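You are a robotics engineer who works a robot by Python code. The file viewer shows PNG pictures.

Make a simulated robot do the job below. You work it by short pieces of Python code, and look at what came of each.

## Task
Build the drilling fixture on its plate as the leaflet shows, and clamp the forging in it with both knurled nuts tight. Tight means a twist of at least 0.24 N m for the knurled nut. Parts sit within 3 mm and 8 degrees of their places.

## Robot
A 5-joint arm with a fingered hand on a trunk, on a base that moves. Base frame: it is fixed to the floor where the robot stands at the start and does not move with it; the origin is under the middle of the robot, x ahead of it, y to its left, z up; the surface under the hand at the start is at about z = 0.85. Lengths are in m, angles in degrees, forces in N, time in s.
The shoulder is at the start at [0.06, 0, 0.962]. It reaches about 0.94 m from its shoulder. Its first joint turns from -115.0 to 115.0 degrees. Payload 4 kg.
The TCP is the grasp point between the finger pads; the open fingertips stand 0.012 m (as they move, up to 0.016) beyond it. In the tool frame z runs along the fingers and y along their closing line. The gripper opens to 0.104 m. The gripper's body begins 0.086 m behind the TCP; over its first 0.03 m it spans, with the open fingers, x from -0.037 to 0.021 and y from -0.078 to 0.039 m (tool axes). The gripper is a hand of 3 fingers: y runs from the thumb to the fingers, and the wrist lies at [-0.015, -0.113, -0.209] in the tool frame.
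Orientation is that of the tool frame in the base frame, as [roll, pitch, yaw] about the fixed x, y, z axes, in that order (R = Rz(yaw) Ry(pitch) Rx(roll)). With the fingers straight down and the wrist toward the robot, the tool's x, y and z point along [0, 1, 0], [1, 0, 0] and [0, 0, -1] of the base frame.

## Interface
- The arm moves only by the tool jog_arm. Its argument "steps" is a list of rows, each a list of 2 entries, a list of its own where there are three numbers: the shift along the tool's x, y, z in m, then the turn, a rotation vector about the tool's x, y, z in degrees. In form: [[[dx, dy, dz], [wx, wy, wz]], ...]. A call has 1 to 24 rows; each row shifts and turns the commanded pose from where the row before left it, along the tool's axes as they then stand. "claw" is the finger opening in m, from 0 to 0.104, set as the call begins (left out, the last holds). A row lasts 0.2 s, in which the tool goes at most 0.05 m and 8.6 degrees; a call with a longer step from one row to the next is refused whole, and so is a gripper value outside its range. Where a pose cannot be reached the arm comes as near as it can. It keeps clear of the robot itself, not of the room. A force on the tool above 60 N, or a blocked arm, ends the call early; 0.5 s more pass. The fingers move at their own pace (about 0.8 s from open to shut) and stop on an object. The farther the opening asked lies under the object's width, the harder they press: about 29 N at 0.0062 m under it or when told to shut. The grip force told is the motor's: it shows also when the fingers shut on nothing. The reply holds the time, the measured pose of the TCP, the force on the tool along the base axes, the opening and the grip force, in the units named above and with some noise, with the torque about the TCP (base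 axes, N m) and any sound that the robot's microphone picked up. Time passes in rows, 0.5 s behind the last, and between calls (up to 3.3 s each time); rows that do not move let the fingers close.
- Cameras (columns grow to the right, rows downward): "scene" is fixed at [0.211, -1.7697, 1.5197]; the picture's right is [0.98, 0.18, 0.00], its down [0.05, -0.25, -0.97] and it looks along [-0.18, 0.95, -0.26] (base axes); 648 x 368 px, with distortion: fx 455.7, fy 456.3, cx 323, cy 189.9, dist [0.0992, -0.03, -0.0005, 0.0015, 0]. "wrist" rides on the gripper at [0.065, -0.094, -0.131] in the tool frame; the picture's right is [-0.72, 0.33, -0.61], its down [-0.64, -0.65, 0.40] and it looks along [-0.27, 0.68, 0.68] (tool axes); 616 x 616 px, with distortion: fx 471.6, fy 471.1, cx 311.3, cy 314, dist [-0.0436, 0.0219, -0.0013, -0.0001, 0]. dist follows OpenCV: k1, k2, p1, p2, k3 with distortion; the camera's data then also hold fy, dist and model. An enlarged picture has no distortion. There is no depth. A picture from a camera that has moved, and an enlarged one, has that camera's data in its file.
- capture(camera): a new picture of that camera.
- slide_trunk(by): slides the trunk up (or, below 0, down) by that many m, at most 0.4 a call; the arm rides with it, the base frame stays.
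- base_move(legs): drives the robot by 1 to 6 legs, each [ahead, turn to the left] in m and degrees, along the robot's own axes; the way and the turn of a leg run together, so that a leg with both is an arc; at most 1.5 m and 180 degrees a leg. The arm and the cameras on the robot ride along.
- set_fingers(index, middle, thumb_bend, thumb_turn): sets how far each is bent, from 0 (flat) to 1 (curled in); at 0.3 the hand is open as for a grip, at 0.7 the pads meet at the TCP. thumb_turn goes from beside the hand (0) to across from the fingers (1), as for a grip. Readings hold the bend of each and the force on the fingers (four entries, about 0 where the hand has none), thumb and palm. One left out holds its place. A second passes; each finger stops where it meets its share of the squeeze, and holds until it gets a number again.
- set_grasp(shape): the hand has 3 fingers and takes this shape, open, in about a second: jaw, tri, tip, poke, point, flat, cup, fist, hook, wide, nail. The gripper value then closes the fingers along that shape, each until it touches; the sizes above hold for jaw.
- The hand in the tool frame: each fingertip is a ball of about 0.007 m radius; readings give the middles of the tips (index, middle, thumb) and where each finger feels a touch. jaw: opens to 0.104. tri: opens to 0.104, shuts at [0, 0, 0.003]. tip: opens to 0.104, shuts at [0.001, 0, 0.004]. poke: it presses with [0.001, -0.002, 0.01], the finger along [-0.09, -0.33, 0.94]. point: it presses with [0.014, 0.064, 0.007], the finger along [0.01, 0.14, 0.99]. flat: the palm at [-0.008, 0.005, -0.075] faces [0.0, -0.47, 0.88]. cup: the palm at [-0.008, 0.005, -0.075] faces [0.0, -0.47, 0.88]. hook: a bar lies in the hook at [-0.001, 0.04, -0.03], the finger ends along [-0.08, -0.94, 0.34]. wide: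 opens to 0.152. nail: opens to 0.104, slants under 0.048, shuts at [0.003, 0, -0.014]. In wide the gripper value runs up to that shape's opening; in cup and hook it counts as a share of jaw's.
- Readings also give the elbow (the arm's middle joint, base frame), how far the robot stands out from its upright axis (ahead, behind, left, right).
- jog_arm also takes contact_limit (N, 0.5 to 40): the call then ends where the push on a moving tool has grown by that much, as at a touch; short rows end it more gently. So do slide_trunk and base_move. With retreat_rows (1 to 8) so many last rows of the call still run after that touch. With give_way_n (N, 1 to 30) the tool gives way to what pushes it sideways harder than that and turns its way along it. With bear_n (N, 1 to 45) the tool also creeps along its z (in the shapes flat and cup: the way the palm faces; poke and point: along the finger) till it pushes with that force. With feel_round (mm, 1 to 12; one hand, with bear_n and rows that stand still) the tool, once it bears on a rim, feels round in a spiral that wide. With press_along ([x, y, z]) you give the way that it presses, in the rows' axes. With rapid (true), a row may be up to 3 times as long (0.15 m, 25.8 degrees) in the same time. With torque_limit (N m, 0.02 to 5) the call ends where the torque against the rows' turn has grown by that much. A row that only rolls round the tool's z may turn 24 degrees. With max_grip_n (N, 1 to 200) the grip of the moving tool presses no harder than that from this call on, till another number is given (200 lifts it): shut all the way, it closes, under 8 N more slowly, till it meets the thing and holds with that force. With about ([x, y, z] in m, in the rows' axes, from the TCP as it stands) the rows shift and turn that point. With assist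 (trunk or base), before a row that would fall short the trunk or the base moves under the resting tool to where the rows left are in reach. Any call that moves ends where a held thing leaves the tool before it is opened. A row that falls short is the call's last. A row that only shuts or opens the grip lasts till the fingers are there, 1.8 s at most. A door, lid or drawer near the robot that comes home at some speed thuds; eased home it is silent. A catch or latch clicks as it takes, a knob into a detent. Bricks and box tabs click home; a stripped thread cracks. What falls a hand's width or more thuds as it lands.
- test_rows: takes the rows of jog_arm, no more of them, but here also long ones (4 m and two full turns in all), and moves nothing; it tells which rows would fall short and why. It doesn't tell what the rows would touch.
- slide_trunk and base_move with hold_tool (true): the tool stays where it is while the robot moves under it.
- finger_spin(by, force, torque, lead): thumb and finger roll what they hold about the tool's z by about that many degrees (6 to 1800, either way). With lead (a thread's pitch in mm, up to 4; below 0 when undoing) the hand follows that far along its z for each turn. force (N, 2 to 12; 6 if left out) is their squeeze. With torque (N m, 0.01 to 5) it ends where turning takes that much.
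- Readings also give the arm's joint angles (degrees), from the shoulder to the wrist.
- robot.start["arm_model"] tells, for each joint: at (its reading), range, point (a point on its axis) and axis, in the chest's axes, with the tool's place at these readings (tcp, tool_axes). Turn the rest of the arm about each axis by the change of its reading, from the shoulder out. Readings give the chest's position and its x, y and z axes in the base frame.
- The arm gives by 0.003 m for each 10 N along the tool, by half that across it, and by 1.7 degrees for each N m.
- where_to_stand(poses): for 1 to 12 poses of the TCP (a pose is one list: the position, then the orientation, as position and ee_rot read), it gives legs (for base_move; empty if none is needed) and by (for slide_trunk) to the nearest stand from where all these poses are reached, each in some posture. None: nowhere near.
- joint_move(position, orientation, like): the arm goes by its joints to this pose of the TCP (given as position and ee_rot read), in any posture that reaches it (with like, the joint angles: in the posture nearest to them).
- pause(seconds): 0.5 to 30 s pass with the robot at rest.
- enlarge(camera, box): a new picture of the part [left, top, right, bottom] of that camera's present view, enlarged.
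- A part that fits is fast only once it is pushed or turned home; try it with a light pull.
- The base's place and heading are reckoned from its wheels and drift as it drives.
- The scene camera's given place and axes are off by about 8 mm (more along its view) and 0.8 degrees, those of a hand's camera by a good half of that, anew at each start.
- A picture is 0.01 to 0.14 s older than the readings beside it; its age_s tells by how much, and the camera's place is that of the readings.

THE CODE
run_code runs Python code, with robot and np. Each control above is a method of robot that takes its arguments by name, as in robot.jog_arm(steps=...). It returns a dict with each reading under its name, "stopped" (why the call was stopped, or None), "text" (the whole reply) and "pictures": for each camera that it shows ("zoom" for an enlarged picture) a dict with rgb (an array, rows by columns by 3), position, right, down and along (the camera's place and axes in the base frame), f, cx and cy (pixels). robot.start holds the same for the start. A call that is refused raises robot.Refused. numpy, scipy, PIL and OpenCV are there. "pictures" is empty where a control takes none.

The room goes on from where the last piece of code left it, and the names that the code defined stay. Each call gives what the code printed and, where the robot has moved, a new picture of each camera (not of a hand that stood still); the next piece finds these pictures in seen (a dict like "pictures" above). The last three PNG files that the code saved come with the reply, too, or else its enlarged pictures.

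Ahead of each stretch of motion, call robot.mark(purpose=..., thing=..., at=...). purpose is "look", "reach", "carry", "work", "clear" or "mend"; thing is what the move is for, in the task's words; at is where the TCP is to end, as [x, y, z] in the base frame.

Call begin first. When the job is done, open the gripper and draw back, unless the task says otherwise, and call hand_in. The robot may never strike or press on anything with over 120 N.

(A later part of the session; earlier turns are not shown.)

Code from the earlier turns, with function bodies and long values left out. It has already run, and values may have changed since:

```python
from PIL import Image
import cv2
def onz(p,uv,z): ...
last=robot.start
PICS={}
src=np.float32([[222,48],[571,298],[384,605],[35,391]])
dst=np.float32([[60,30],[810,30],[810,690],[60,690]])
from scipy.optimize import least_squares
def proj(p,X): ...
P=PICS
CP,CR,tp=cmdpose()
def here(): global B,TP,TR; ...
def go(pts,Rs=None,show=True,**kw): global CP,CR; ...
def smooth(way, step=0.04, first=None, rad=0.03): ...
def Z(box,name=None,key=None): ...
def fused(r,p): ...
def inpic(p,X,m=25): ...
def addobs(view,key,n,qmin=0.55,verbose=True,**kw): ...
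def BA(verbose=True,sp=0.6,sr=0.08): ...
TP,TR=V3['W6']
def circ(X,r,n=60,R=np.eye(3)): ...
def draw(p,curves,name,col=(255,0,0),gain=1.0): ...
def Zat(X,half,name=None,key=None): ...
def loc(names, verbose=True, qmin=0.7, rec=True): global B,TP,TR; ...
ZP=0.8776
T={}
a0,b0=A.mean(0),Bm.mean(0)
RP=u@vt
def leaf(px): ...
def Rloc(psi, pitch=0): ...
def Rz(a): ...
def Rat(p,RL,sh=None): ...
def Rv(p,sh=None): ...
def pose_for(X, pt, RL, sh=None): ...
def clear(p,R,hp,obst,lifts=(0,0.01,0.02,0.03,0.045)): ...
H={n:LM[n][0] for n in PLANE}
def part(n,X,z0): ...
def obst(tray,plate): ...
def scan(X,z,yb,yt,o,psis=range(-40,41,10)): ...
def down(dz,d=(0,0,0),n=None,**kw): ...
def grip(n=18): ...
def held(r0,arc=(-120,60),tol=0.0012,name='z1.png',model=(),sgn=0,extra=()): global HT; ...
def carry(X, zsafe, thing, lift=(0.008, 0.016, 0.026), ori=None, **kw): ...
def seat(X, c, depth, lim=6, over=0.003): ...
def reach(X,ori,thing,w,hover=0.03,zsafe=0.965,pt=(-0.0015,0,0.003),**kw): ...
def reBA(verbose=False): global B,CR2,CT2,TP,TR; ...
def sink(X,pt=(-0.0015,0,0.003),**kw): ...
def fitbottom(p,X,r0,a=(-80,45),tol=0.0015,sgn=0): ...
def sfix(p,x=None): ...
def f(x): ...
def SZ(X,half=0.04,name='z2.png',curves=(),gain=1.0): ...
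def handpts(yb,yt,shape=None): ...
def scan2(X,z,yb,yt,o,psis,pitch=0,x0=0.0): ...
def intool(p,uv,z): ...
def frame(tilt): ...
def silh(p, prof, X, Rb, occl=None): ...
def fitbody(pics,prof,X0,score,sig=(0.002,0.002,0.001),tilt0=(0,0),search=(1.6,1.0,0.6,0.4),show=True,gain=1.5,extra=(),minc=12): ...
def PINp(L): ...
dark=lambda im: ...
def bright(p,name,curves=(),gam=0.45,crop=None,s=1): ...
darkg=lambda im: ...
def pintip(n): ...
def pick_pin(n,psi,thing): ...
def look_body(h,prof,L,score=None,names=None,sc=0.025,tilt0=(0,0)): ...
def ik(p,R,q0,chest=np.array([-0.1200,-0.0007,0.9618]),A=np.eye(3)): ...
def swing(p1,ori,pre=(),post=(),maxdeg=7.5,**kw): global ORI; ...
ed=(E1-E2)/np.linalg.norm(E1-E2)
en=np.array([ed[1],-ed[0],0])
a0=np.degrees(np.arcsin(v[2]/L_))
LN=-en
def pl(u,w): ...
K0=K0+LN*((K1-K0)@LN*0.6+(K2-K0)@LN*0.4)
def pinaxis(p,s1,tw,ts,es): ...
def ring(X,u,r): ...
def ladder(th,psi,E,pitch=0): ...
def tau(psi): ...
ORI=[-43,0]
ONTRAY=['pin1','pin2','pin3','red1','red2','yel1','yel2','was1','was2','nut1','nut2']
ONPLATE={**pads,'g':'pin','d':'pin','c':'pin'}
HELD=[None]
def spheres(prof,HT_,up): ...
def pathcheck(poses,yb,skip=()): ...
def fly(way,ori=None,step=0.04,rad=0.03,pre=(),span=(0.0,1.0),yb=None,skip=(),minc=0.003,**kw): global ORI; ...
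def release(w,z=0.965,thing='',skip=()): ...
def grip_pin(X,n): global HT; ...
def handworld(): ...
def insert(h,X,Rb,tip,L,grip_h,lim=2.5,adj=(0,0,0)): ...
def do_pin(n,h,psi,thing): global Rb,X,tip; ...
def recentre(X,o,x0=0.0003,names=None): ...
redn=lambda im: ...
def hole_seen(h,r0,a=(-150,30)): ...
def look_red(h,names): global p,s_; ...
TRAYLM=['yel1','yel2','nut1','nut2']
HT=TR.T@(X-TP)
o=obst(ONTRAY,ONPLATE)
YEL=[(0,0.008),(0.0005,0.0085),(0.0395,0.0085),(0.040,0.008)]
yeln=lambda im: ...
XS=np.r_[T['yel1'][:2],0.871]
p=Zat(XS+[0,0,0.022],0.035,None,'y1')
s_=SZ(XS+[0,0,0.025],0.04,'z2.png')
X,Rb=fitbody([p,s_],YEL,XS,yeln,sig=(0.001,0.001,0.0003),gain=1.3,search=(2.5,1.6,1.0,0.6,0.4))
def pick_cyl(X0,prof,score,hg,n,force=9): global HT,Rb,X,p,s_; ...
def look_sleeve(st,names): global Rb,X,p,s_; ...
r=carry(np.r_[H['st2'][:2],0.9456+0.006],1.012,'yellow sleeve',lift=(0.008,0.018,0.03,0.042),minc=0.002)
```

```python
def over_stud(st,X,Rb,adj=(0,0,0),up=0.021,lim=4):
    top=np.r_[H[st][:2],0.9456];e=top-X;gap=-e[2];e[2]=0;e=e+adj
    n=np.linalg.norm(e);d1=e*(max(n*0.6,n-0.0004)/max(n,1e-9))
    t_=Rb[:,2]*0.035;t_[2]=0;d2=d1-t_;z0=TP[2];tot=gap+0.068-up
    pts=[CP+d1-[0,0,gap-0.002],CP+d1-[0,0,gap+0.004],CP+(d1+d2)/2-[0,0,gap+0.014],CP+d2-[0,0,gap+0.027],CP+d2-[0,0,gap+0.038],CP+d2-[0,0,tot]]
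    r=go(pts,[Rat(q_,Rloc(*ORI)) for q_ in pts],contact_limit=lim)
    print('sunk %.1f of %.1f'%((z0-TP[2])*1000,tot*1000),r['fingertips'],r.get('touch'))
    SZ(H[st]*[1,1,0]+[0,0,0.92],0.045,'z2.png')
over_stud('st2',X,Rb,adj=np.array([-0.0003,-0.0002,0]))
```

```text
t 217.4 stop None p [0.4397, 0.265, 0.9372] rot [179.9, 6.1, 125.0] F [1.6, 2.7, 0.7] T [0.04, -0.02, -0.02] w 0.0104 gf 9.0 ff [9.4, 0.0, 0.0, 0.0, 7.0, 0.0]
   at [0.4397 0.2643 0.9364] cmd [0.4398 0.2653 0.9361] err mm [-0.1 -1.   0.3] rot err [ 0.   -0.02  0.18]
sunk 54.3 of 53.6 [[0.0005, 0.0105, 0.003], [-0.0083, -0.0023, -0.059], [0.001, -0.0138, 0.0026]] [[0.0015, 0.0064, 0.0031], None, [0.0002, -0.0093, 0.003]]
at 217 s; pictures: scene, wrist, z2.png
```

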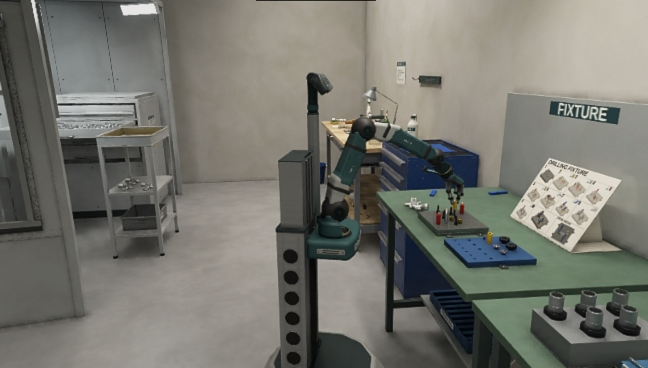

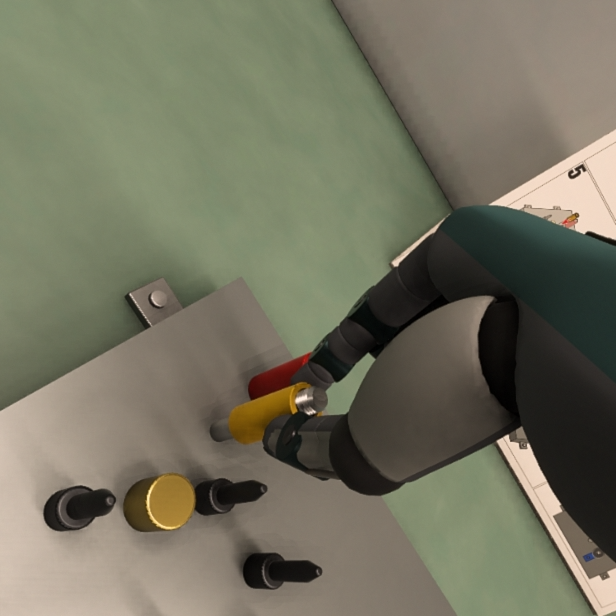

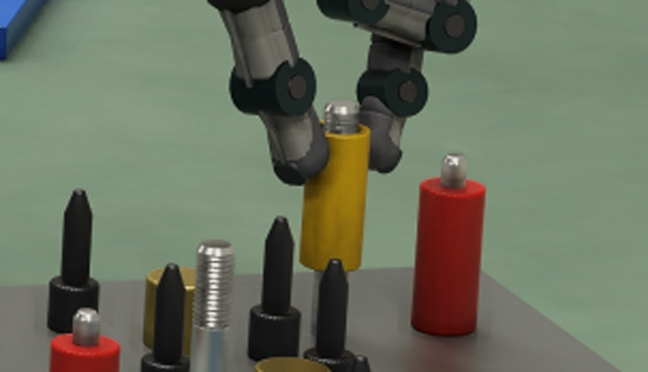

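```python
release(0.021,z=0.975,thing='yellow sleeve')
ONPLATE['st2']='yel'
s_=SZ(H['st2']*[1,1,0]+[0,0,0.91],0.045,'z3.png',[circ(np.r_[H['st2'][:2],ZP+0.04],0.0085)])
XS=np.r_[T['yel2'][:2],0.8713]
reach(XS+[0,0,0.034],[8,0],'yellow sleeve',0.031,hover=0.024,zsafe=0.975,pt=(0,0,0.0045))
loc(['yel2','th1','th2'],qmin=0.6,rec=False)
p=Zat(XS+[0,0,0.022],0.035,None,'y2');s_=SZ(XS+[0,0,0.025],0.04,'z2.png')
X,Rb=fitbody([p,s_],YEL,XS,yeln,sig=(0.001,0.001,0.0003),gain=1.3,search=(2.5,1.6,1.0,0.6,0.4))
print(X)
```

```text
clearance {'hand': (np.float64(4.6), 'redb'), 'held': (1000, '')}
t 219.3 stop None p [0.4397, 0.2633, 0.9752] rot [180.0, 6.1, 125.0] F [-0.3, -0.1, 0.2] T [0.0, 0.01, 0.0] w 0.0228 gf 0.0 ff [0.1, 0.0, 0.1, 0.1, 0.0, 0.0]
   at [0.4392 0.2634 0.9746] cmd [0.4398 0.2653 0.975 ] err mm [-0.5 -1.9 -0.4] rot err [ 0.06 -0.04  0.15]
   clearance {'hand': (np.float64(16.2), 'yel2'), 'held': (1000, '')}
t 221.9 stop None p [0.5307, -0.0615, 0.9347] rot [-179.9, 6.1, 91.2] F [-0.3, -0.2, 0.9] T [0.01, 0.0, -0.02] w 0.0317 gf 0.1 ff [0.0, 0.0, 0.0, 0.1, 0.0, 0.1]
   at [ 0.5313 -0.0623  0.9349] cmd [ 0.5331 -0.0647  0.9338] err mm [-1.8  2.4  1.2] rot err [ 0.03 -0.01 -0.1 ]
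loc ['yel2', 'th1', 'th2'] [ 0.   -0.08 -0.14  0.1  -0.07  0.11] cost 15.7 TP-CP [-1.82  2.32  1.03]
fit n [168, 203] inl 0.98 moved [-0.17 -0.06 -0.04] tilt [0.  0.2]
[ 0.5329 -0.0652  0.8713]
at 222 s; pictures: scene, wrist, z3.png, z1.png, z2.png
```

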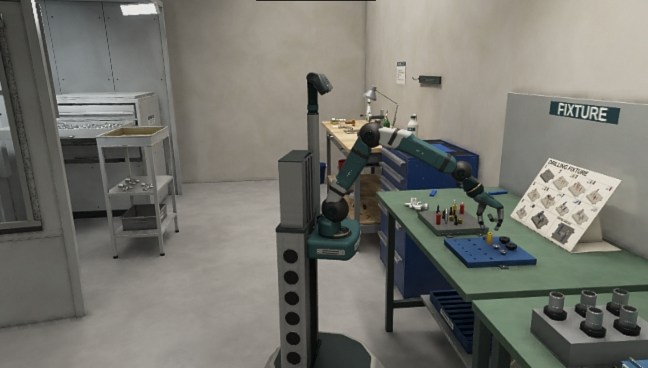

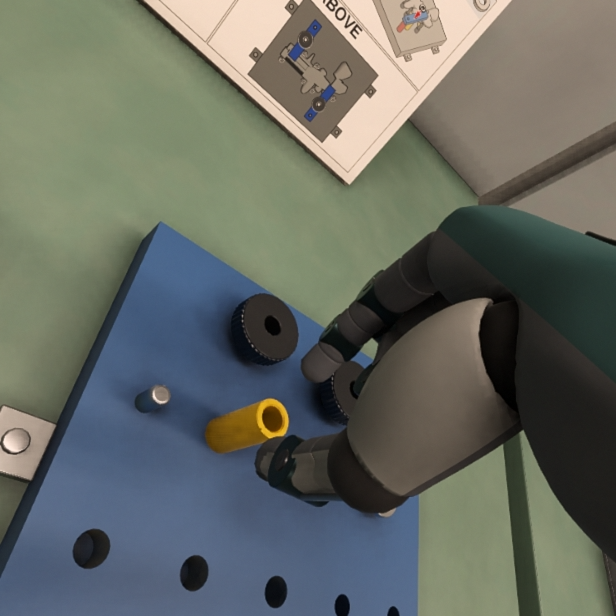

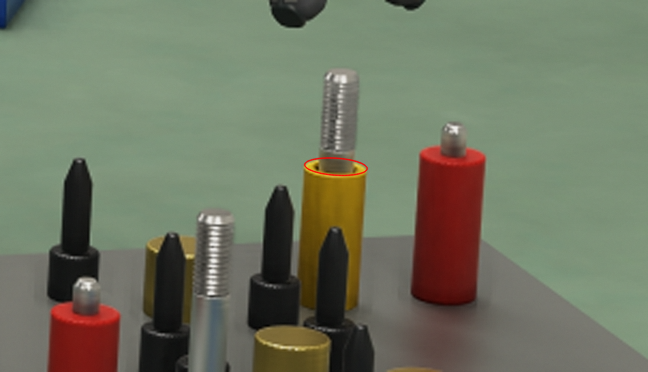

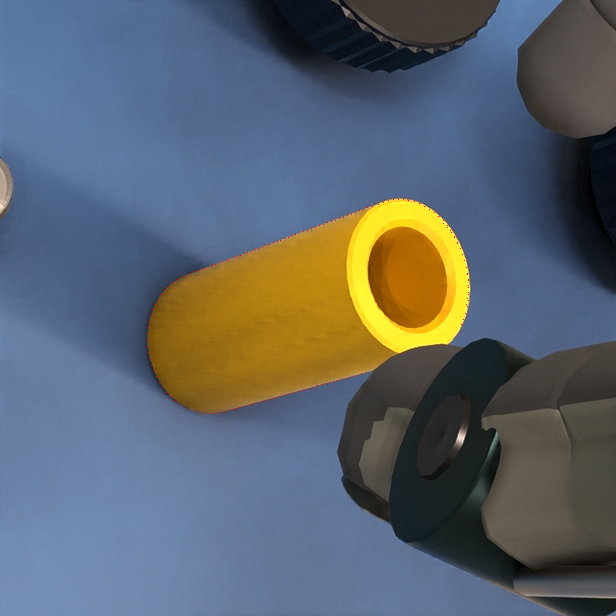

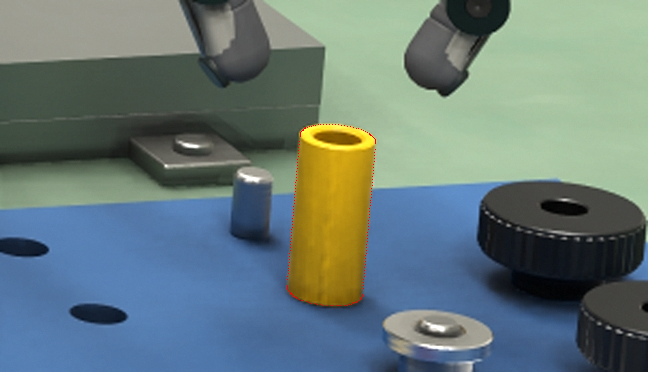

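```python
def sink(X,pt=(-0.0015,0,0.003),k=0.55,**kw):
    g,Rg=pose_for(np.array(X,float),pt,Rloc(*ORI));d=g-CP-(TP-CP)*np.array([k,k,0.9])
    print('   sink',np.round(d*1000,1))
    return down(-d[2],[d[0],d[1],0],**kw)
if pick_cyl(X.copy(),YEL,yeln,0.0335,'yel2'):
    r=carry(np.r_[H['st1'][:2],0.9456+0.006],1.012,'yellow sleeve',lift=(0.008,0.018,0.03),minc=0.002);print(r['fingertips'],r.get('touch'))
    look_sleeve('st1',['st2'])
```

```text
sink [  0.8  -1.3 -25.5]
t 222.9 stop None p [0.5347, -0.0659, 0.909] rot [-179.8, 6.1, 91.0] F [0.5, 0.8, -0.3] T [-0.03, -0.01, -0.01] w 0.0317 gf 0.1 ff [0.1, 0.0, 0.0, 0.0, 0.0, 0.1]
   at [ 0.5341 -0.0659  0.9088] cmd [ 0.5339 -0.066   0.9083] err mm [0.2 0.2 0.5] rot err [ 0.08 -0.07 -0.1 ]
fit n [88, 208] inl 0.93 moved [ 0.23  1.17 -0.49] tilt [0.1 0.1]
mid [ 0.6102 -2.6008 35.0281]
lateral 2.6109345708708602
at 223 s; pictures: scene, wrist, z1.png, z2.png
```

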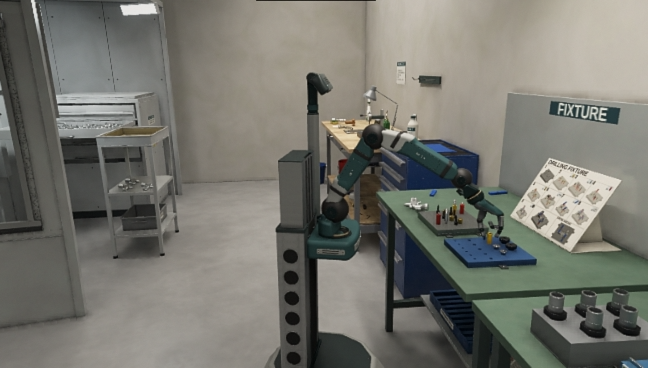

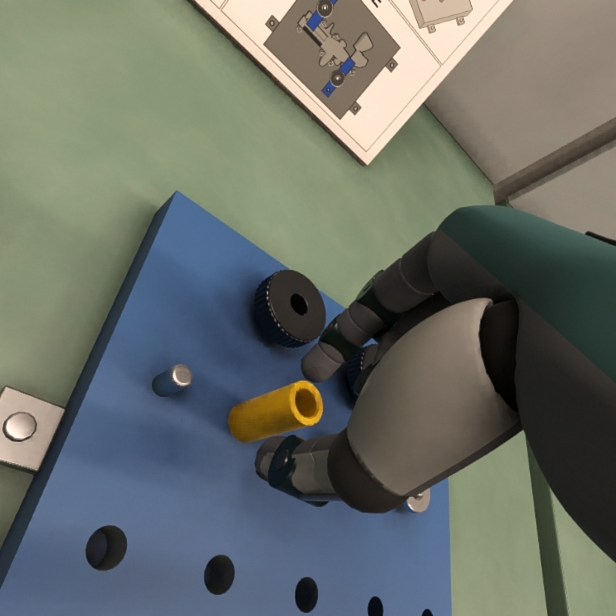

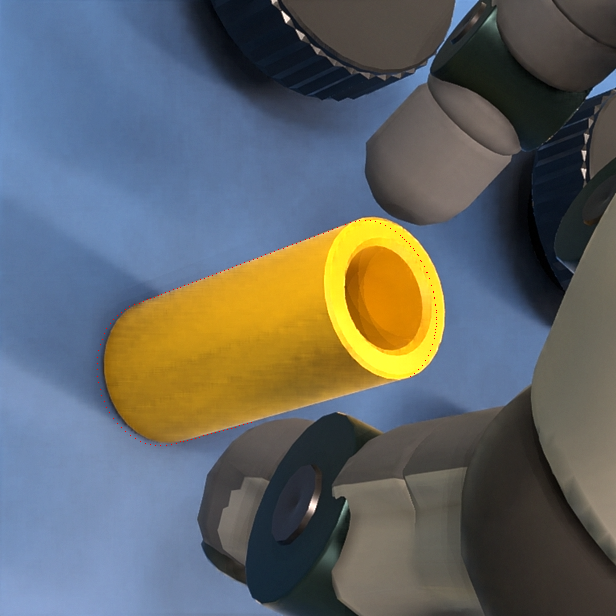

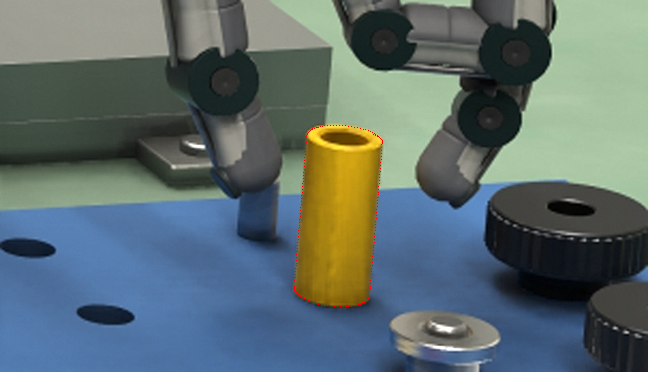

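```python
X0=np.array([0.5329,-0.0652,0.8713])
X,Rb=fitbody([p,s_],YEL,X0+[0.0003,0,0],yeln,sig=(0.001,0.001,0.001),gain=1.3,search=(0.8,0.6,0.4,0.4))
tb=TP+np.array(last['fingertips'])@TR.T
mid=tb[[0,2]].mean(0)-X;print('mid',mid*1000)
q_=CP-0.7*mid*[1,1,0];Rq=Rat(q_,Rloc(*ORI))
r=go([q_]*4,[Rq]*4,claw=0.0,max_grip_n=8);print(r['fingertips'],r.get('touch'))
p=Z([200,320,370,490],None,'held');s_=SZ(X0+[0,0,0.025],0.035,'z2.png')
X,Rb=fitbody([p,s_],YEL,X+[0,0,0.0005],yeln,sig=(0.001,0.001,0.001),gain=1.3)
tb=TP+np.array(last['fingertips'])@TR.T
print(X,'tips rel',(tb[[0,2]]-X)*1000,'mid',(tb[[0,2]].mean(0)-X)*1000)
if r['finger forces'][0]>3:
    HT=TR.T@(X-TP);ONTRAY.remove('yel2');HELD[0]=spheres(YEL,HT,TR.T@[0,0,1])
    r=carry(np.r_[H['st1'][:2],0.9456+0.006],1.012,'yellow sleeve',lift=(0.008,0.018,0.03),minc=0.002);print(r['fingertips'],r.get('touch'))
    look_sleeve('st1',['st2'])
```

```text
fit n [41, 207] inl 0.9 moved [-0.26  0.11 -0.19] tilt [-0.2  0.3]
mid [ 0.8367 -1.5802 34.6858]
t 224.1 stop None p [0.5331, -0.0654, 0.9089] rot [-179.9, 6.2, 91.1] F [0.5, -0.4, -0.5] T [-0.01, -0.02, 0.01] w 0.0122 gf 8.3 ff [2.3, 0.1, 0.0, 0.1, 2.1, 0.0]
   at [ 0.5332 -0.0654  0.9084] cmd [ 0.5333 -0.0649  0.9083] err mm [-0.1 -0.5  0.1] rot err [ 0.09 -0.11 -0.09]
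[[0.0005, 0.0117, 0.0041], [-0.0089, -0.0046, -0.0476], [-0.0002, -0.0157, 0.0024]] [[0.0008, 0.0067, 0.0031], None, [0.0, -0.0091, 0.0021]]
fit n [129, 164] inl 0.78 moved [-0.88  0.25 -0.48] tilt [-0.   0.3]
[ 0.5321 -0.0648  0.8711] tips rel [[ 12.8732  -0.2864  33.1538]
 [-14.5092  -1.313   34.9679]] mid [-0.818  -0.7997 34.0609]
at 224 s; pictures: scene, wrist, z1.png, z2.png
```

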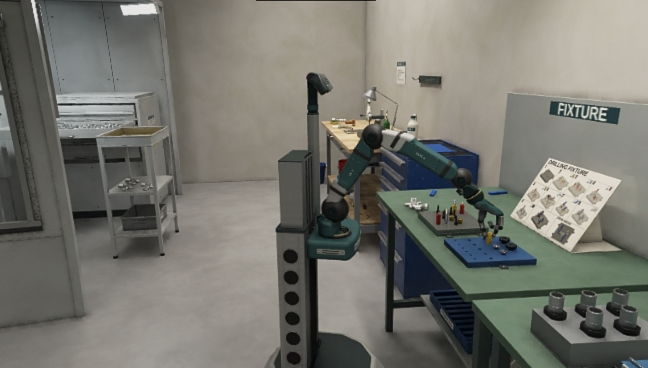

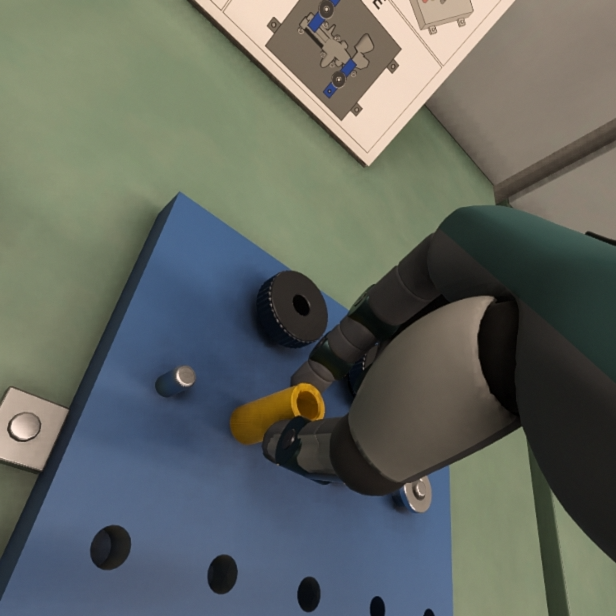

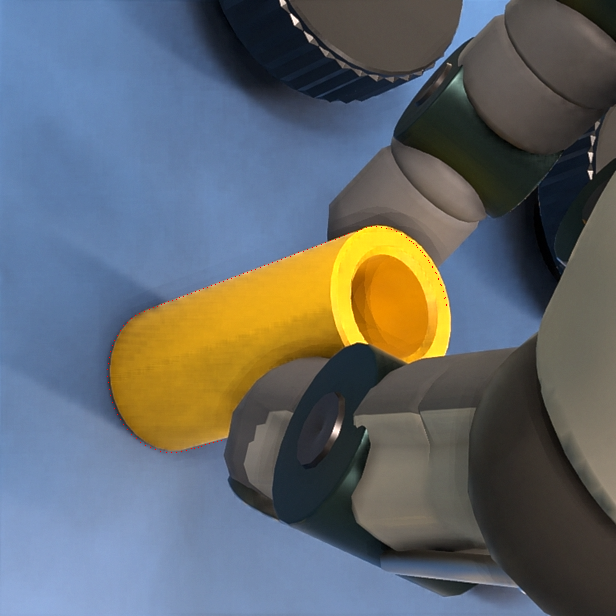

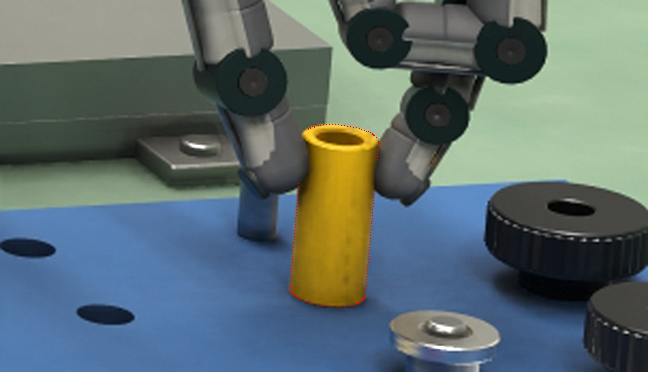

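```python
HT=TR.T@(X-TP);ONTRAY.remove('yel2');HELD[0]=spheres(YEL,HT,TR.T@[0,0,1])
r=carry(np.r_[H['st1'][:2],0.9456+0.0065],1.012,'yellow sleeve',lift=(0.0,0.008,0.018,0.03),minc=0.002);print(r['fingertips'],r.get('touch'))
look_sleeve('st1',['st2'])
```

```text
clearance {'hand': (np.float64(16.5), 'nut1'), 'held': (np.float64(3.1), 'st1')}
t 227.0 stop None p [0.3949, 0.1226, 0.9914] rot [-179.9, 6.1, 112.2] F [0.5, 0.9, 0.0] T [-0.07, -0.01, -0.04] w 0.013 gf 7.7 ff [6.1, 0.1, 0.0, 0.1, 6.0, 0.0]
   at [0.3949 0.1225 0.9915] cmd [0.3953 0.1243 0.9894] err mm [-0.3 -1.8  2.1] rot err [ 0.1  -0.03  0.19]
[[0.0011, 0.0115, 0.0045], [-0.0088, -0.0018, -0.0586], [-0.0005, -0.0148, 0.0012]] [[0.002, 0.0063, 0.0039], None, [0.0006, -0.0092, 0.0028]]
loc ['st2'] [ 0.2  -0.45 -0.07  0.   -0.01  0.01] cost 0.4 TP-CP [-0.1  -2.29  1.98]
fit n [126, 166] inl 0.95 moved [ 0.13 -0.21  1.07] tilt [-0.7 -0.2]
bottom-stud top [-0.0112 -2.5402  9.55  ] by HT [-0.1408 -2.3294  8.4822]
at 227 s; pictures: scene, wrist, z1.png, z2.png
```

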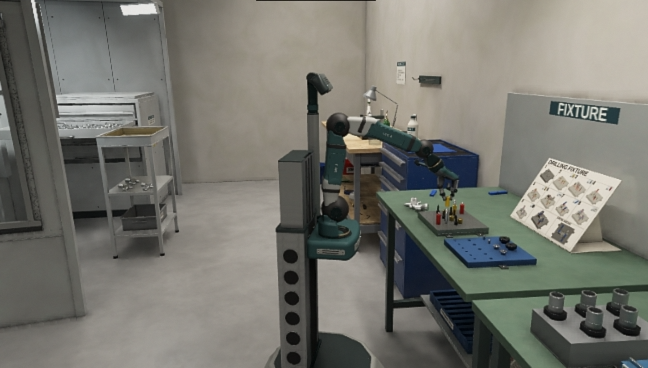

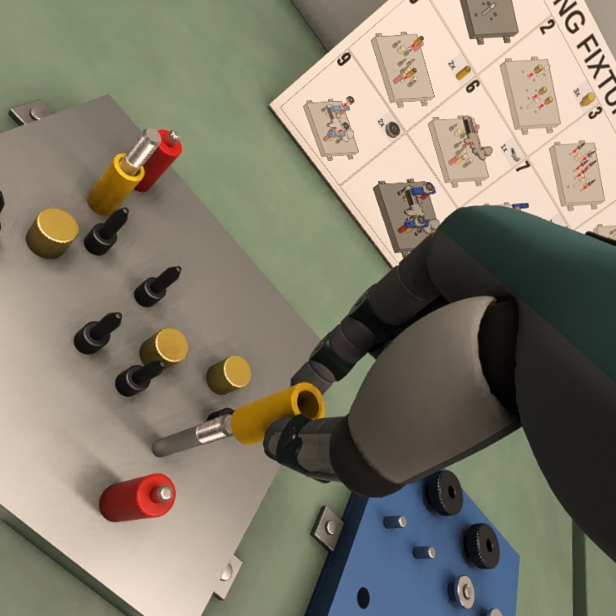

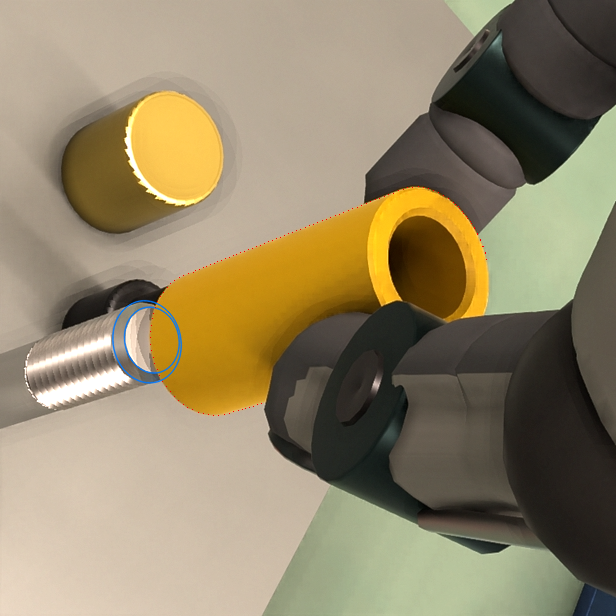

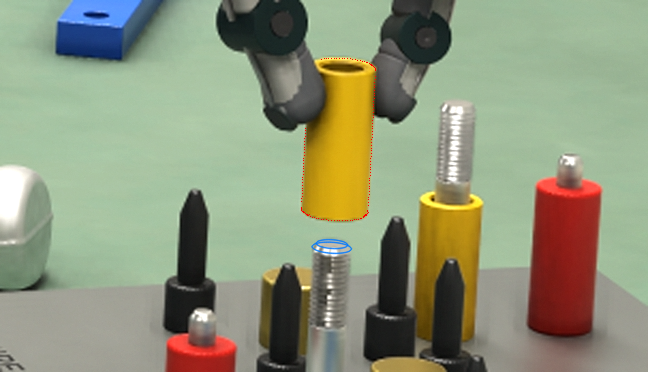

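```python
HT=TR.T@(X-TP)
down(0.005,[0,0.0016,0],contact_limit=3)
look_sleeve('st1',['st2'])
e=np.r_[H['st1'][:2],0.9456]-X
if np.linalg.norm(e[:2])<0.0014: over_stud('st1',X,Rb)
```

```text
t 227.6 stop None p [0.3955, 0.1262, 0.9852] rot [-179.7, 6.2, 112.6] F [0.0, -0.7, 0.3] T [0.03, 0.02, 0.02] w 0.0124 gf 7.9 ff [6.1, 0.1, 0.0, 0.0, 6.1, 0.1]
   at [0.3953 0.1252 0.9855] cmd [0.3953 0.1259 0.9844] err mm [ 0.1 -0.7  1.1] rot err [ 0.19 -0.1  -0.02]
loc ['st2'] [ 0.09 -0.28 -0.08  0.   -0.01  0.01] cost 0.1 TP-CP [ 0.15 -0.98  1.05]
fit n [133, 163] inl 0.98 moved [-0.77 -0.08 -0.2 ] tilt [-1.6  2.1]
bottom-stud top [-0.5791  0.2106  3.4197] by HT [0.1916 0.2939 3.6173]
t 230.1 stop None p [0.3945, 0.1238, 0.9349] rot [-179.8, 6.2, 112.6] F [1.3, 0.1, 0.8] T [0.01, -0.03, -0.04] w 0.0115 gf 7.8 ff [7.0, 0.0, 0.1, 0.1, 5.5, 0.1]
   at [0.3942 0.1239 0.9354] cmd [0.3943 0.1248 0.934 ] err mm [-0.1 -0.9  1.4] rot err [ 0.11 -0.14 -0.09]
sunk 50.0 of 50.4 [[0.0006, 0.0125, 0.0046], [-0.0088, -0.0018, -0.0586], [0.0008, -0.0137, 0.0022]] [[0.0005, 0.0063, 0.0048], None, [0.0005, -0.0086, 0.0027]]
at 230 s; pictures: scene, wrist, z1.png, z2.png
```

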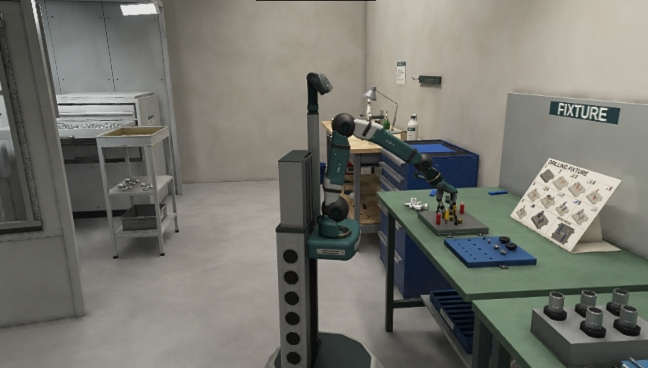

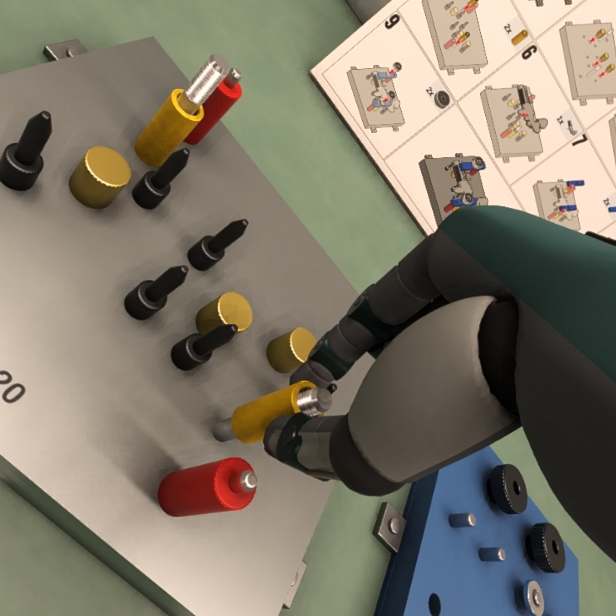

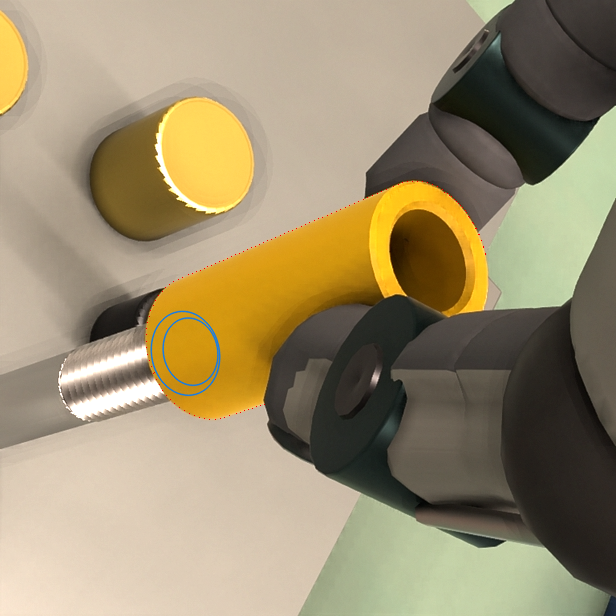

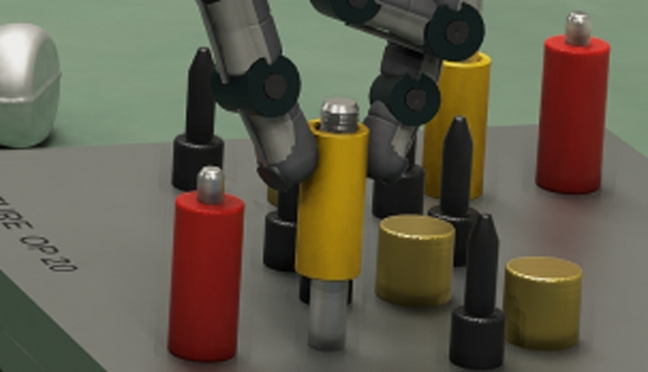

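```python
release(0.021,z=1.0,thing='yellow sleeve')
ONPLATE['st1']='yel'
s_=SZ(np.r_[H['e'][:2]+[0.025,0],0.91],0.06,'z1.png',[circ(np.r_[H['st1'][:2],ZP+0.04],0.0085)]);P['plate5']=s_
s_=SZ(np.array([0.27,0.41,0.865]),0.06,'z2.png');P['forg_s']=s_
Image.fromarray(PICS['above']['rgb']).save('z3.png') if isinstance(PICS['above'],dict) else Image.fromarray(PICS['above']).save('z3.png')
print(list(PICS),list(P))
```

```text
clearance {'hand': (np.float64(3.6), 'reda'), 'held': (1000, '')}
t 232.1 stop None p [0.3936, 0.1254, 1.0003] rot [-179.8, 6.2, 112.6] F [0.3, -0.7, -0.7] T [0.02, 0.02, 0.0] w 0.021 gf 0.0 ff [0.0, 0.1, 0.0, 0.0, 0.0, 0.1]
   at [0.3941 0.1245 0.9998] cmd [0.3943 0.1248 1.    ] err mm [-0.2 -0.3 -0.2] rot err [ 0.14 -0.12 -0.12]
['W1', 'above', 'W1pads', 'W1yel', 'W1pinsL', 'W1pinsR', 'W1tab', 'W1tab2', 'leafA', 'leafB', 'W2', 'W2pads', 'W2yel', 'W2pinsL', 'W2pinsR', 'W2tab', 'W2tab2', 'W2above', 'W2fing', 'W3pad', 'S3', 'W3', 'W3yel', 'W3pinsR', 'W3tab', 'W3tab2', 'W3pinsL', 'W3above', 'W4pad', 'S4', 'W4', 'W4yel', 'W4tab', 'W4tab2', 'W4pins', 'W5', 'S5', 'W5a', 'W5b', 'W5c', 'W5d', 'W5e', 'W5f', 'W5pad', 'S5z', 'W6', 'W6a', 'W6b', 'W6c', 'W6d', 'W6e', 'W6f', 'W6pad', 'W7pad', 'W8pad', 'V_pad2', 'V8pins', 'V8pins2', 'V8nut2', 'V9', 'held', 'V_pad3', 'L3c', 'Scal', 'Vpin', 'Vred', 'Vwas2', 'Vp45', 'Vth3', 'helds', 'lie', 'r1', 'r1s', 'r2', 'r2s', 'y1', 'y2', 'plate5', 'forg_s'] ['W1', 'above', 'W1pads', 'W1yel', 'W1pinsL', 'W1pinsR', 'W1tab', 'W1tab2', 'leafA', 'leafB', 'W2', 'W2pads', 'W2yel', 'W2pinsL', 'W2pinsR', 'W2tab', 'W2tab2', 'W2above', 'W2fing', 'W3pad', 'S3', 'W3', 'W3yel', 'W3pinsR', 'W3tab', 'W3tab2', 'W3pinsL', 'W3above', 'W4pad', 'S4', 'W4', 'W4yel', 'W4tab', 'W4tab2', 'W4pins', 'W5', 'S5', 'W5a', 'W5b', 'W5c', 'W5d', 'W5e', 'W5f', 'W5pad',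 'S5z', 'W6', 'W6a', 'W6b', 'W6c', 'W6d', 'W6e', 'W6f', 'W6pad', 'W7pad', 'W8pad', 'V_pad2', 'V8pins', 'V8pins2', 'V8nut2', 'V9', 'held', 'V_pad3', 'L3c', 'Scal', 'Vpin', 'Vred', 'Vwas2', 'Vp45', 'Vth3', 'helds', 'lie', 'r1', 'r1s', 'r2', 'r2s', 'y1', 'y2', 'plate5', 'forg_s']
at 232 s; pictures: scene, wrist, z1.png, z2.png, z3.png
```

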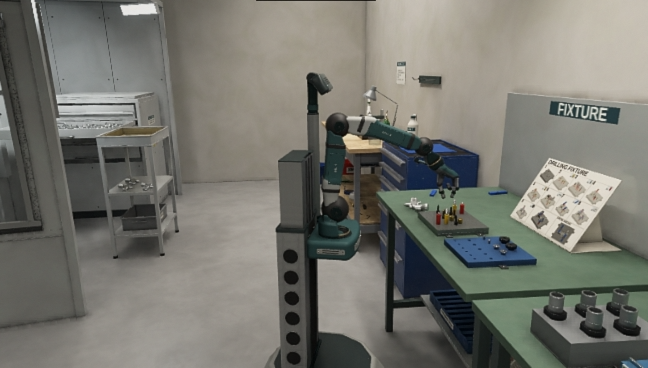

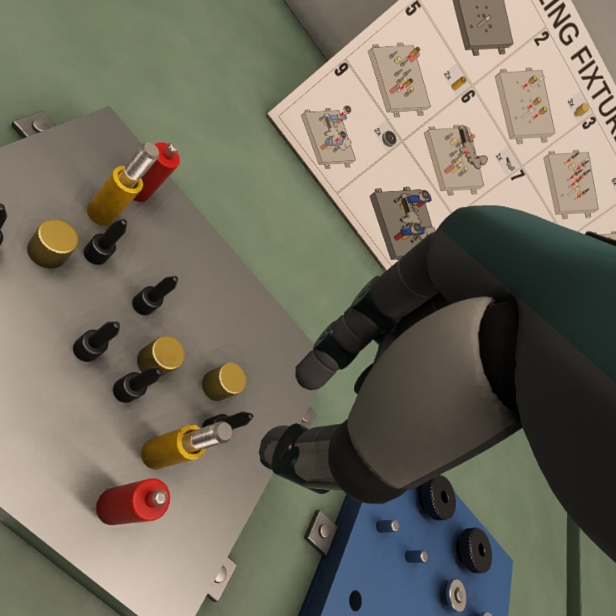

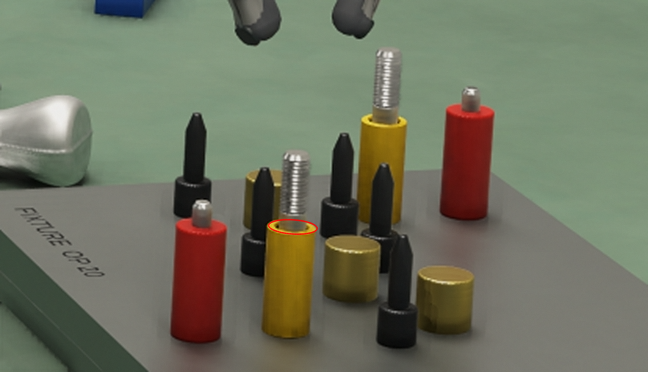

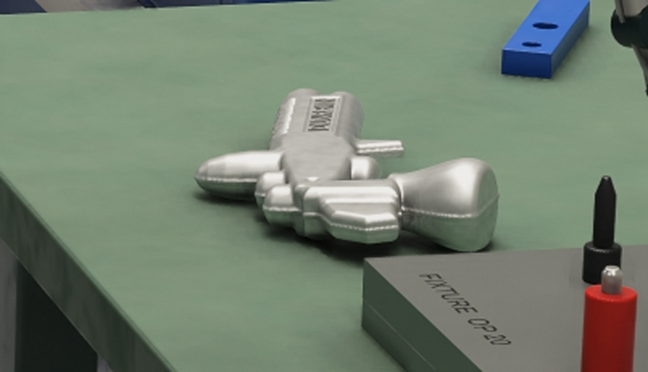

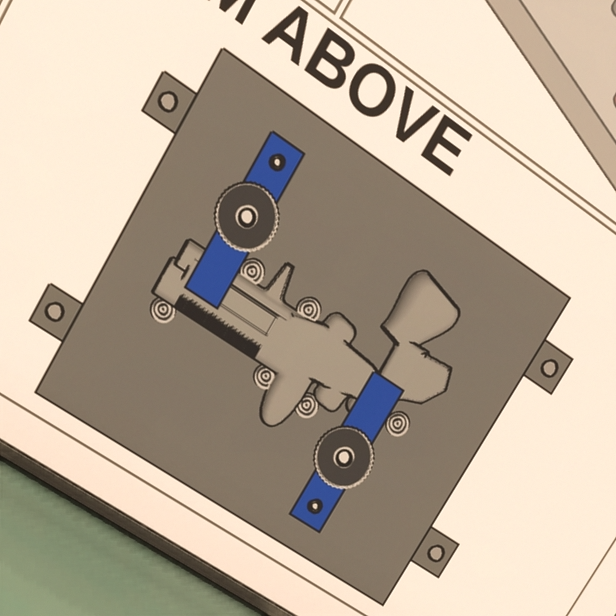

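```python
Z([415,105,535,225],'z3.png')
def ortho(p,c,half,z,ppm=3.0,gain=1.0):
    # top view, up = +x, left = +y
    n=int(2*half*1000*ppm);g=(np.arange(n)-n/2)/ppm/1000
    Xg=c[0]-g[:,None]+0*g[None,:];Yg=c[1]-g[None,:]+0*g[:,None]
    uv=proj(p,np.stack([Xg.ravel(),Yg.ravel(),np.full(n*n,z)],1)).reshape(n,n,2).astype(np.float32)
    im=cv2.remap(np.clip(p['rgb']*gain,0,255).astype(np.uint8),uv[...,0],uv[...,1],cv2.INTER_CUBIC)
    return im,(lambda X:np.stack([n/2-(np.atleast_2d(X)[:,1]-c[1])*1000*ppm,n/2-(np.atleast_2d(X)[:,0]-c[0])*1000*ppm],1)),(lambda u,v:np.array([c[0]-(v-n/2)/ppm/1000,c[1]-(u-n/2)/ppm/1000,z]))
print(src,dst,a0,b0,RP,K0,ed,en,LN)
Hm=cv2.getPerspectiveTransform(np.float32(src),np.float32(dst))
rect=cv2.warpPerspective(PICS['above']['rgb'],Hm,(int(np.max(dst[:,0])+100),int(np.max(dst[:,1])+100)),flags=cv2.INTER_CUBIC)
Image.fromarray(rect).save('z1.png');print(rect.shape)
s_=SZ(np.array([0.5,0.72,0.86]),0.16,'z2.png');P['straps_s']=s_
```

```text
[[222.  48.]
 [571. 298.]
 [384. 605.]
 [ 35. 391.]] [[ 60.  30.]
 [810.  30.]
 [810. 690.]
 [ 60. 690.]] 24.49169193375744 [0.4067 0.1963] [[ 0.2852  0.9585]
 [-0.9585  0.2852]] [0.4861 0.3382 0.8776] [0.9588 0.2841 0.    ] [ 0.2841 -0.9588  0.    ] [-0.2841  0.9588 -0.    ]
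(790, 910, 3)
at 232 s; pictures: z3.png, z1.png, z2.png
```

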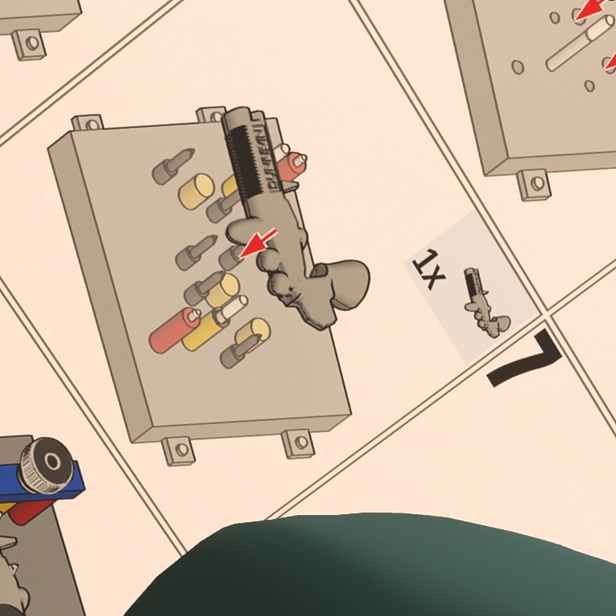

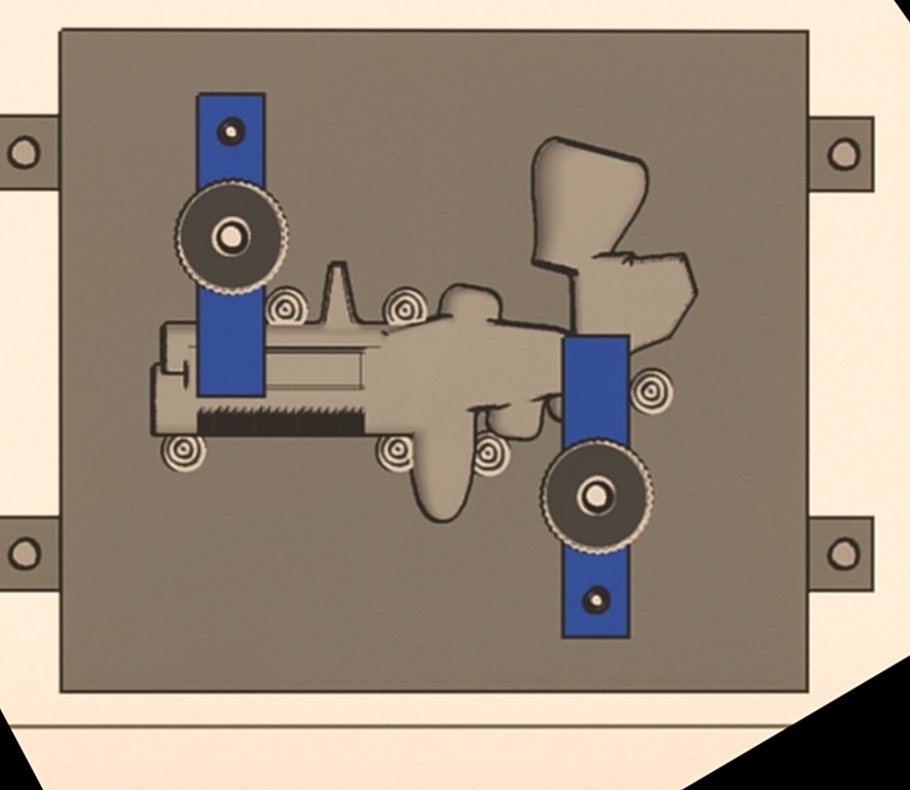

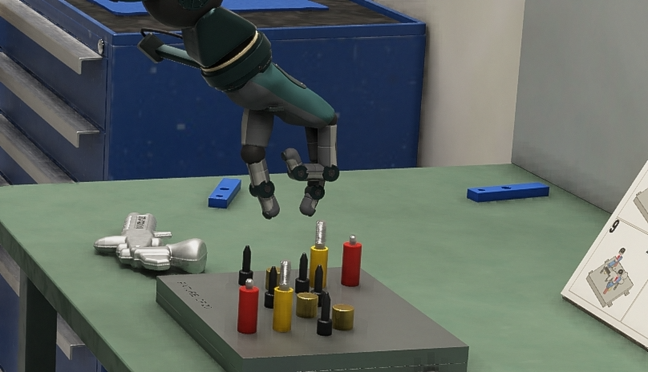

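```python
LP={'c':(184,450),'e':(398,450),'h':(488,454),'d':(652,392),'g':(286,309),'f':(405,309),'st2':(231,237),'st1':(596,496),'a':(596,600),'b':(231,131)}
A_=np.array([[*v,1] for v in LP.values()]);Y_=np.array([H[k][:2] for k in LP])
ML=np.linalg.lstsq(A_,Y_,rcond=None)[0];print(ML,np.round((A_@ML-Y_)*1000,2).T)
def leaf(px): return np.r_[np.array([px[0],px[1],1])@ML,ZP]
s1=SZ(np.array([0.355,0.69,0.857]),0.025,'z1.png');P['sA']=s1
s2=SZ(np.array([0.69,0.74,0.857]),0.03,'z2.png');P['sB']=s2
im,f_,inv_=ortho(P['forg_s'],(0.28,0.42),0.13,0.866,ppm=3)
Image.fromarray(im).save('z3.png')
```

```text
[[ 0.0001 -0.0003]
 [-0.0003 -0.0001]
 [ 0.4907  0.361 ]] [[-0.09 -0.15 -0.14 -0.28  0.18  0.28 -0.34  0.02  0.3   0.22]
 [-0.15 -0.07 -0.14 -0.35 -0.17  0.1   0.01  0.13  0.36  0.28]]
at 232 s; pictures: z1.png, z2.png, z3.png
```

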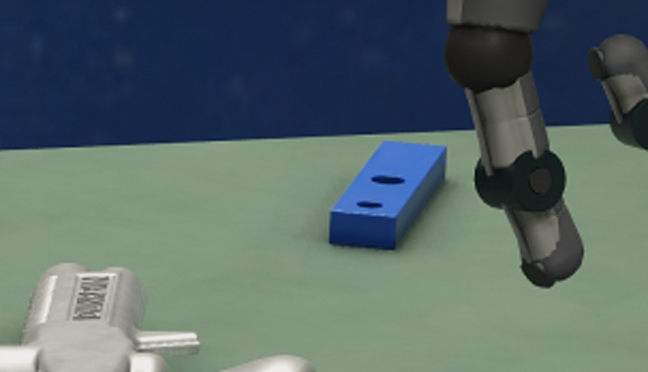

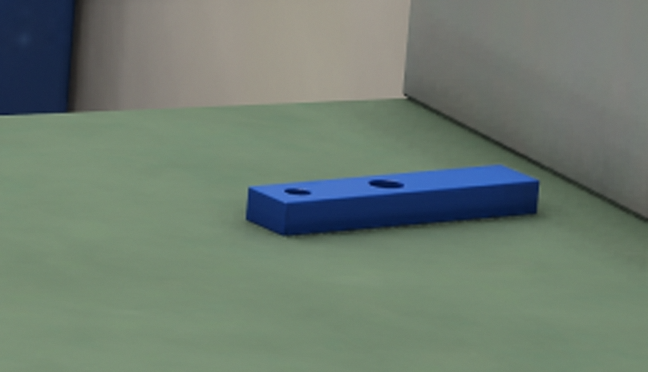

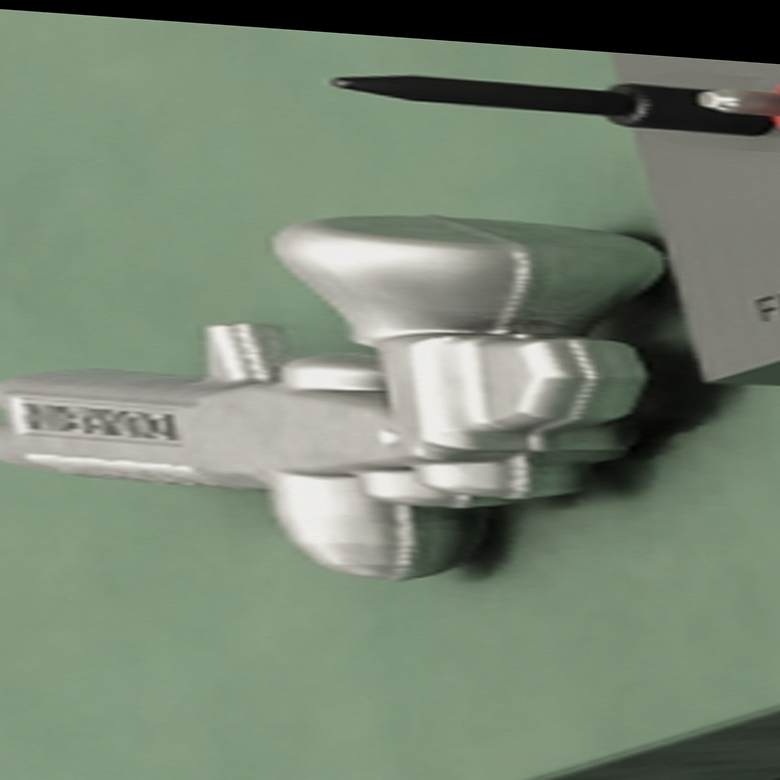

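```python
def strap_pts(x,loc_):
    c,s=np.cos(x[2]),np.sin(x[2]);l=np.array(loc_,float)
    return np.c_[x[0]+c*l[:,0]*x[4]-s*l[:,1]*x[5],x[1]+s*l[:,0]*x[4]+c*l[:,1]*x[5],x[6]+l[:,2]*x[3]]
# local: u along heel->nose (-.5...5), v to the left, w up
obsA=[((-.5,.5,1),(331,211)),((-.5,-.5,1),(397,216)),((.5,-.5,1),(447,146)),((.5,.5,1),(383,141)),((-.5,.5,0),(330,244)),((-.5,-.5,0),(396,248)),((.5,-.5,0),(445,176))]
obsB=[((-.5,.5,1),(248,187)),((-.5,-.5,1),(286,202)),((.5,-.5,1),(539,181)),((.5,.5,1),(501,165)),((-.5,.5,0),(246,221)),((-.5,-.5,0),(285,235)),((.5,-.5,0),(537,213))]
STR={}
for n,p_,ob,x0,hs in (('A',s1,obsA,[0.36,0.69,1.5],[(370,205),(388,180)]),('B',s2,obsB,[0.69,0.74,0.4],[(297,191),(386,184)])):
    f=lambda x:np.r_[(proj(p_,strap_pts(x,[o[0] for o in ob]))-np.array([o[1] for o in ob])).ravel(),(x[4]-0.1)*300,(x[5]-0.022)*300,(x[6]-0.8495)*1e4]
    s=least_squares(f,x0+[0.012,0.1,0.022,0.85],x_scale=[1e-3,1e-3,0.01,1e-3,1e-3,1e-3,1e-3]);x=s.x;STR[n]=x
    print(n,x,np.degrees(x[2]),s.cost,[np.round((onz(p_,h,x[6]+x[3])[:2]-x[:2])@[np.cos(x[2]),np.sin(x[2])]*1000,1) for h in hs])
# forging: parting line features (scene zoom px) vs leaflet px
ps=P['forg_s']
FE={'grip tip':((194,178),(443,522)),'fin tip':((403,149),(338,262)),'hammer':((370,228),(697,293)),'bell r':((498,197),(648,175))}
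for z in (0.862,0.865,0.868):
    W=np.array([onz(ps,v[0],z)[:2] for v in FE.values()]);Lf=np.array([leaf(v[1])[:2] for v in FE.values()])
    a=W-W.mean(0);b=Lf-Lf.mean(0);ang=np.arctan2((b[:,0]*a[:,1]-b[:,1]*a[:,0]).sum(),(a*b).sum())
    R2=np.array([[np.cos(ang),-np.sin(ang)],[np.sin(ang),np.cos(ang)]])
    print(z,np.degrees(ang),W.mean(0),Lf.mean(0),np.round((a-b@R2.T)*1000,1).tolist())
print(leaf((450,360)))
```

```text
A [0.3732 0.6957 1.3441 0.0111 0.0981 0.0219 0.8495] 77.01276608819674 2.1509978403341807 [np.float64(-37.1), np.float64(-3.0)]
B [0.7083 0.7357 0.4187 0.0115 0.0972 0.0217 0.8495] 23.988020727190587 4.536280098590407 [np.float64(-36.3), np.float64(-2.9)]
0.862 -5.0570712150623685 [0.2861 0.4238] [0.4445 0.1621] [[2.5, -10.3], [13.4, -8.7], [-17.1, -3.2], [1.2, 22.2]]
0.865 -5.057071215062422 [0.2858 0.4138] [0.4445 0.1621] [[2.8, -10.3], [13.3, -8.9], [-17.1, -3.0], [0.9, 22.2]]
0.868 -5.057071215062368 [0.2854 0.4038] [0.4445 0.1621] [[3.1, -10.3], [13.2, -9.2], [-17.1, -2.7], [0.7, 22.2]]
[0.4222 0.1839 0.8776]
at 232 s; pictures: none, as the robot has not moved
```

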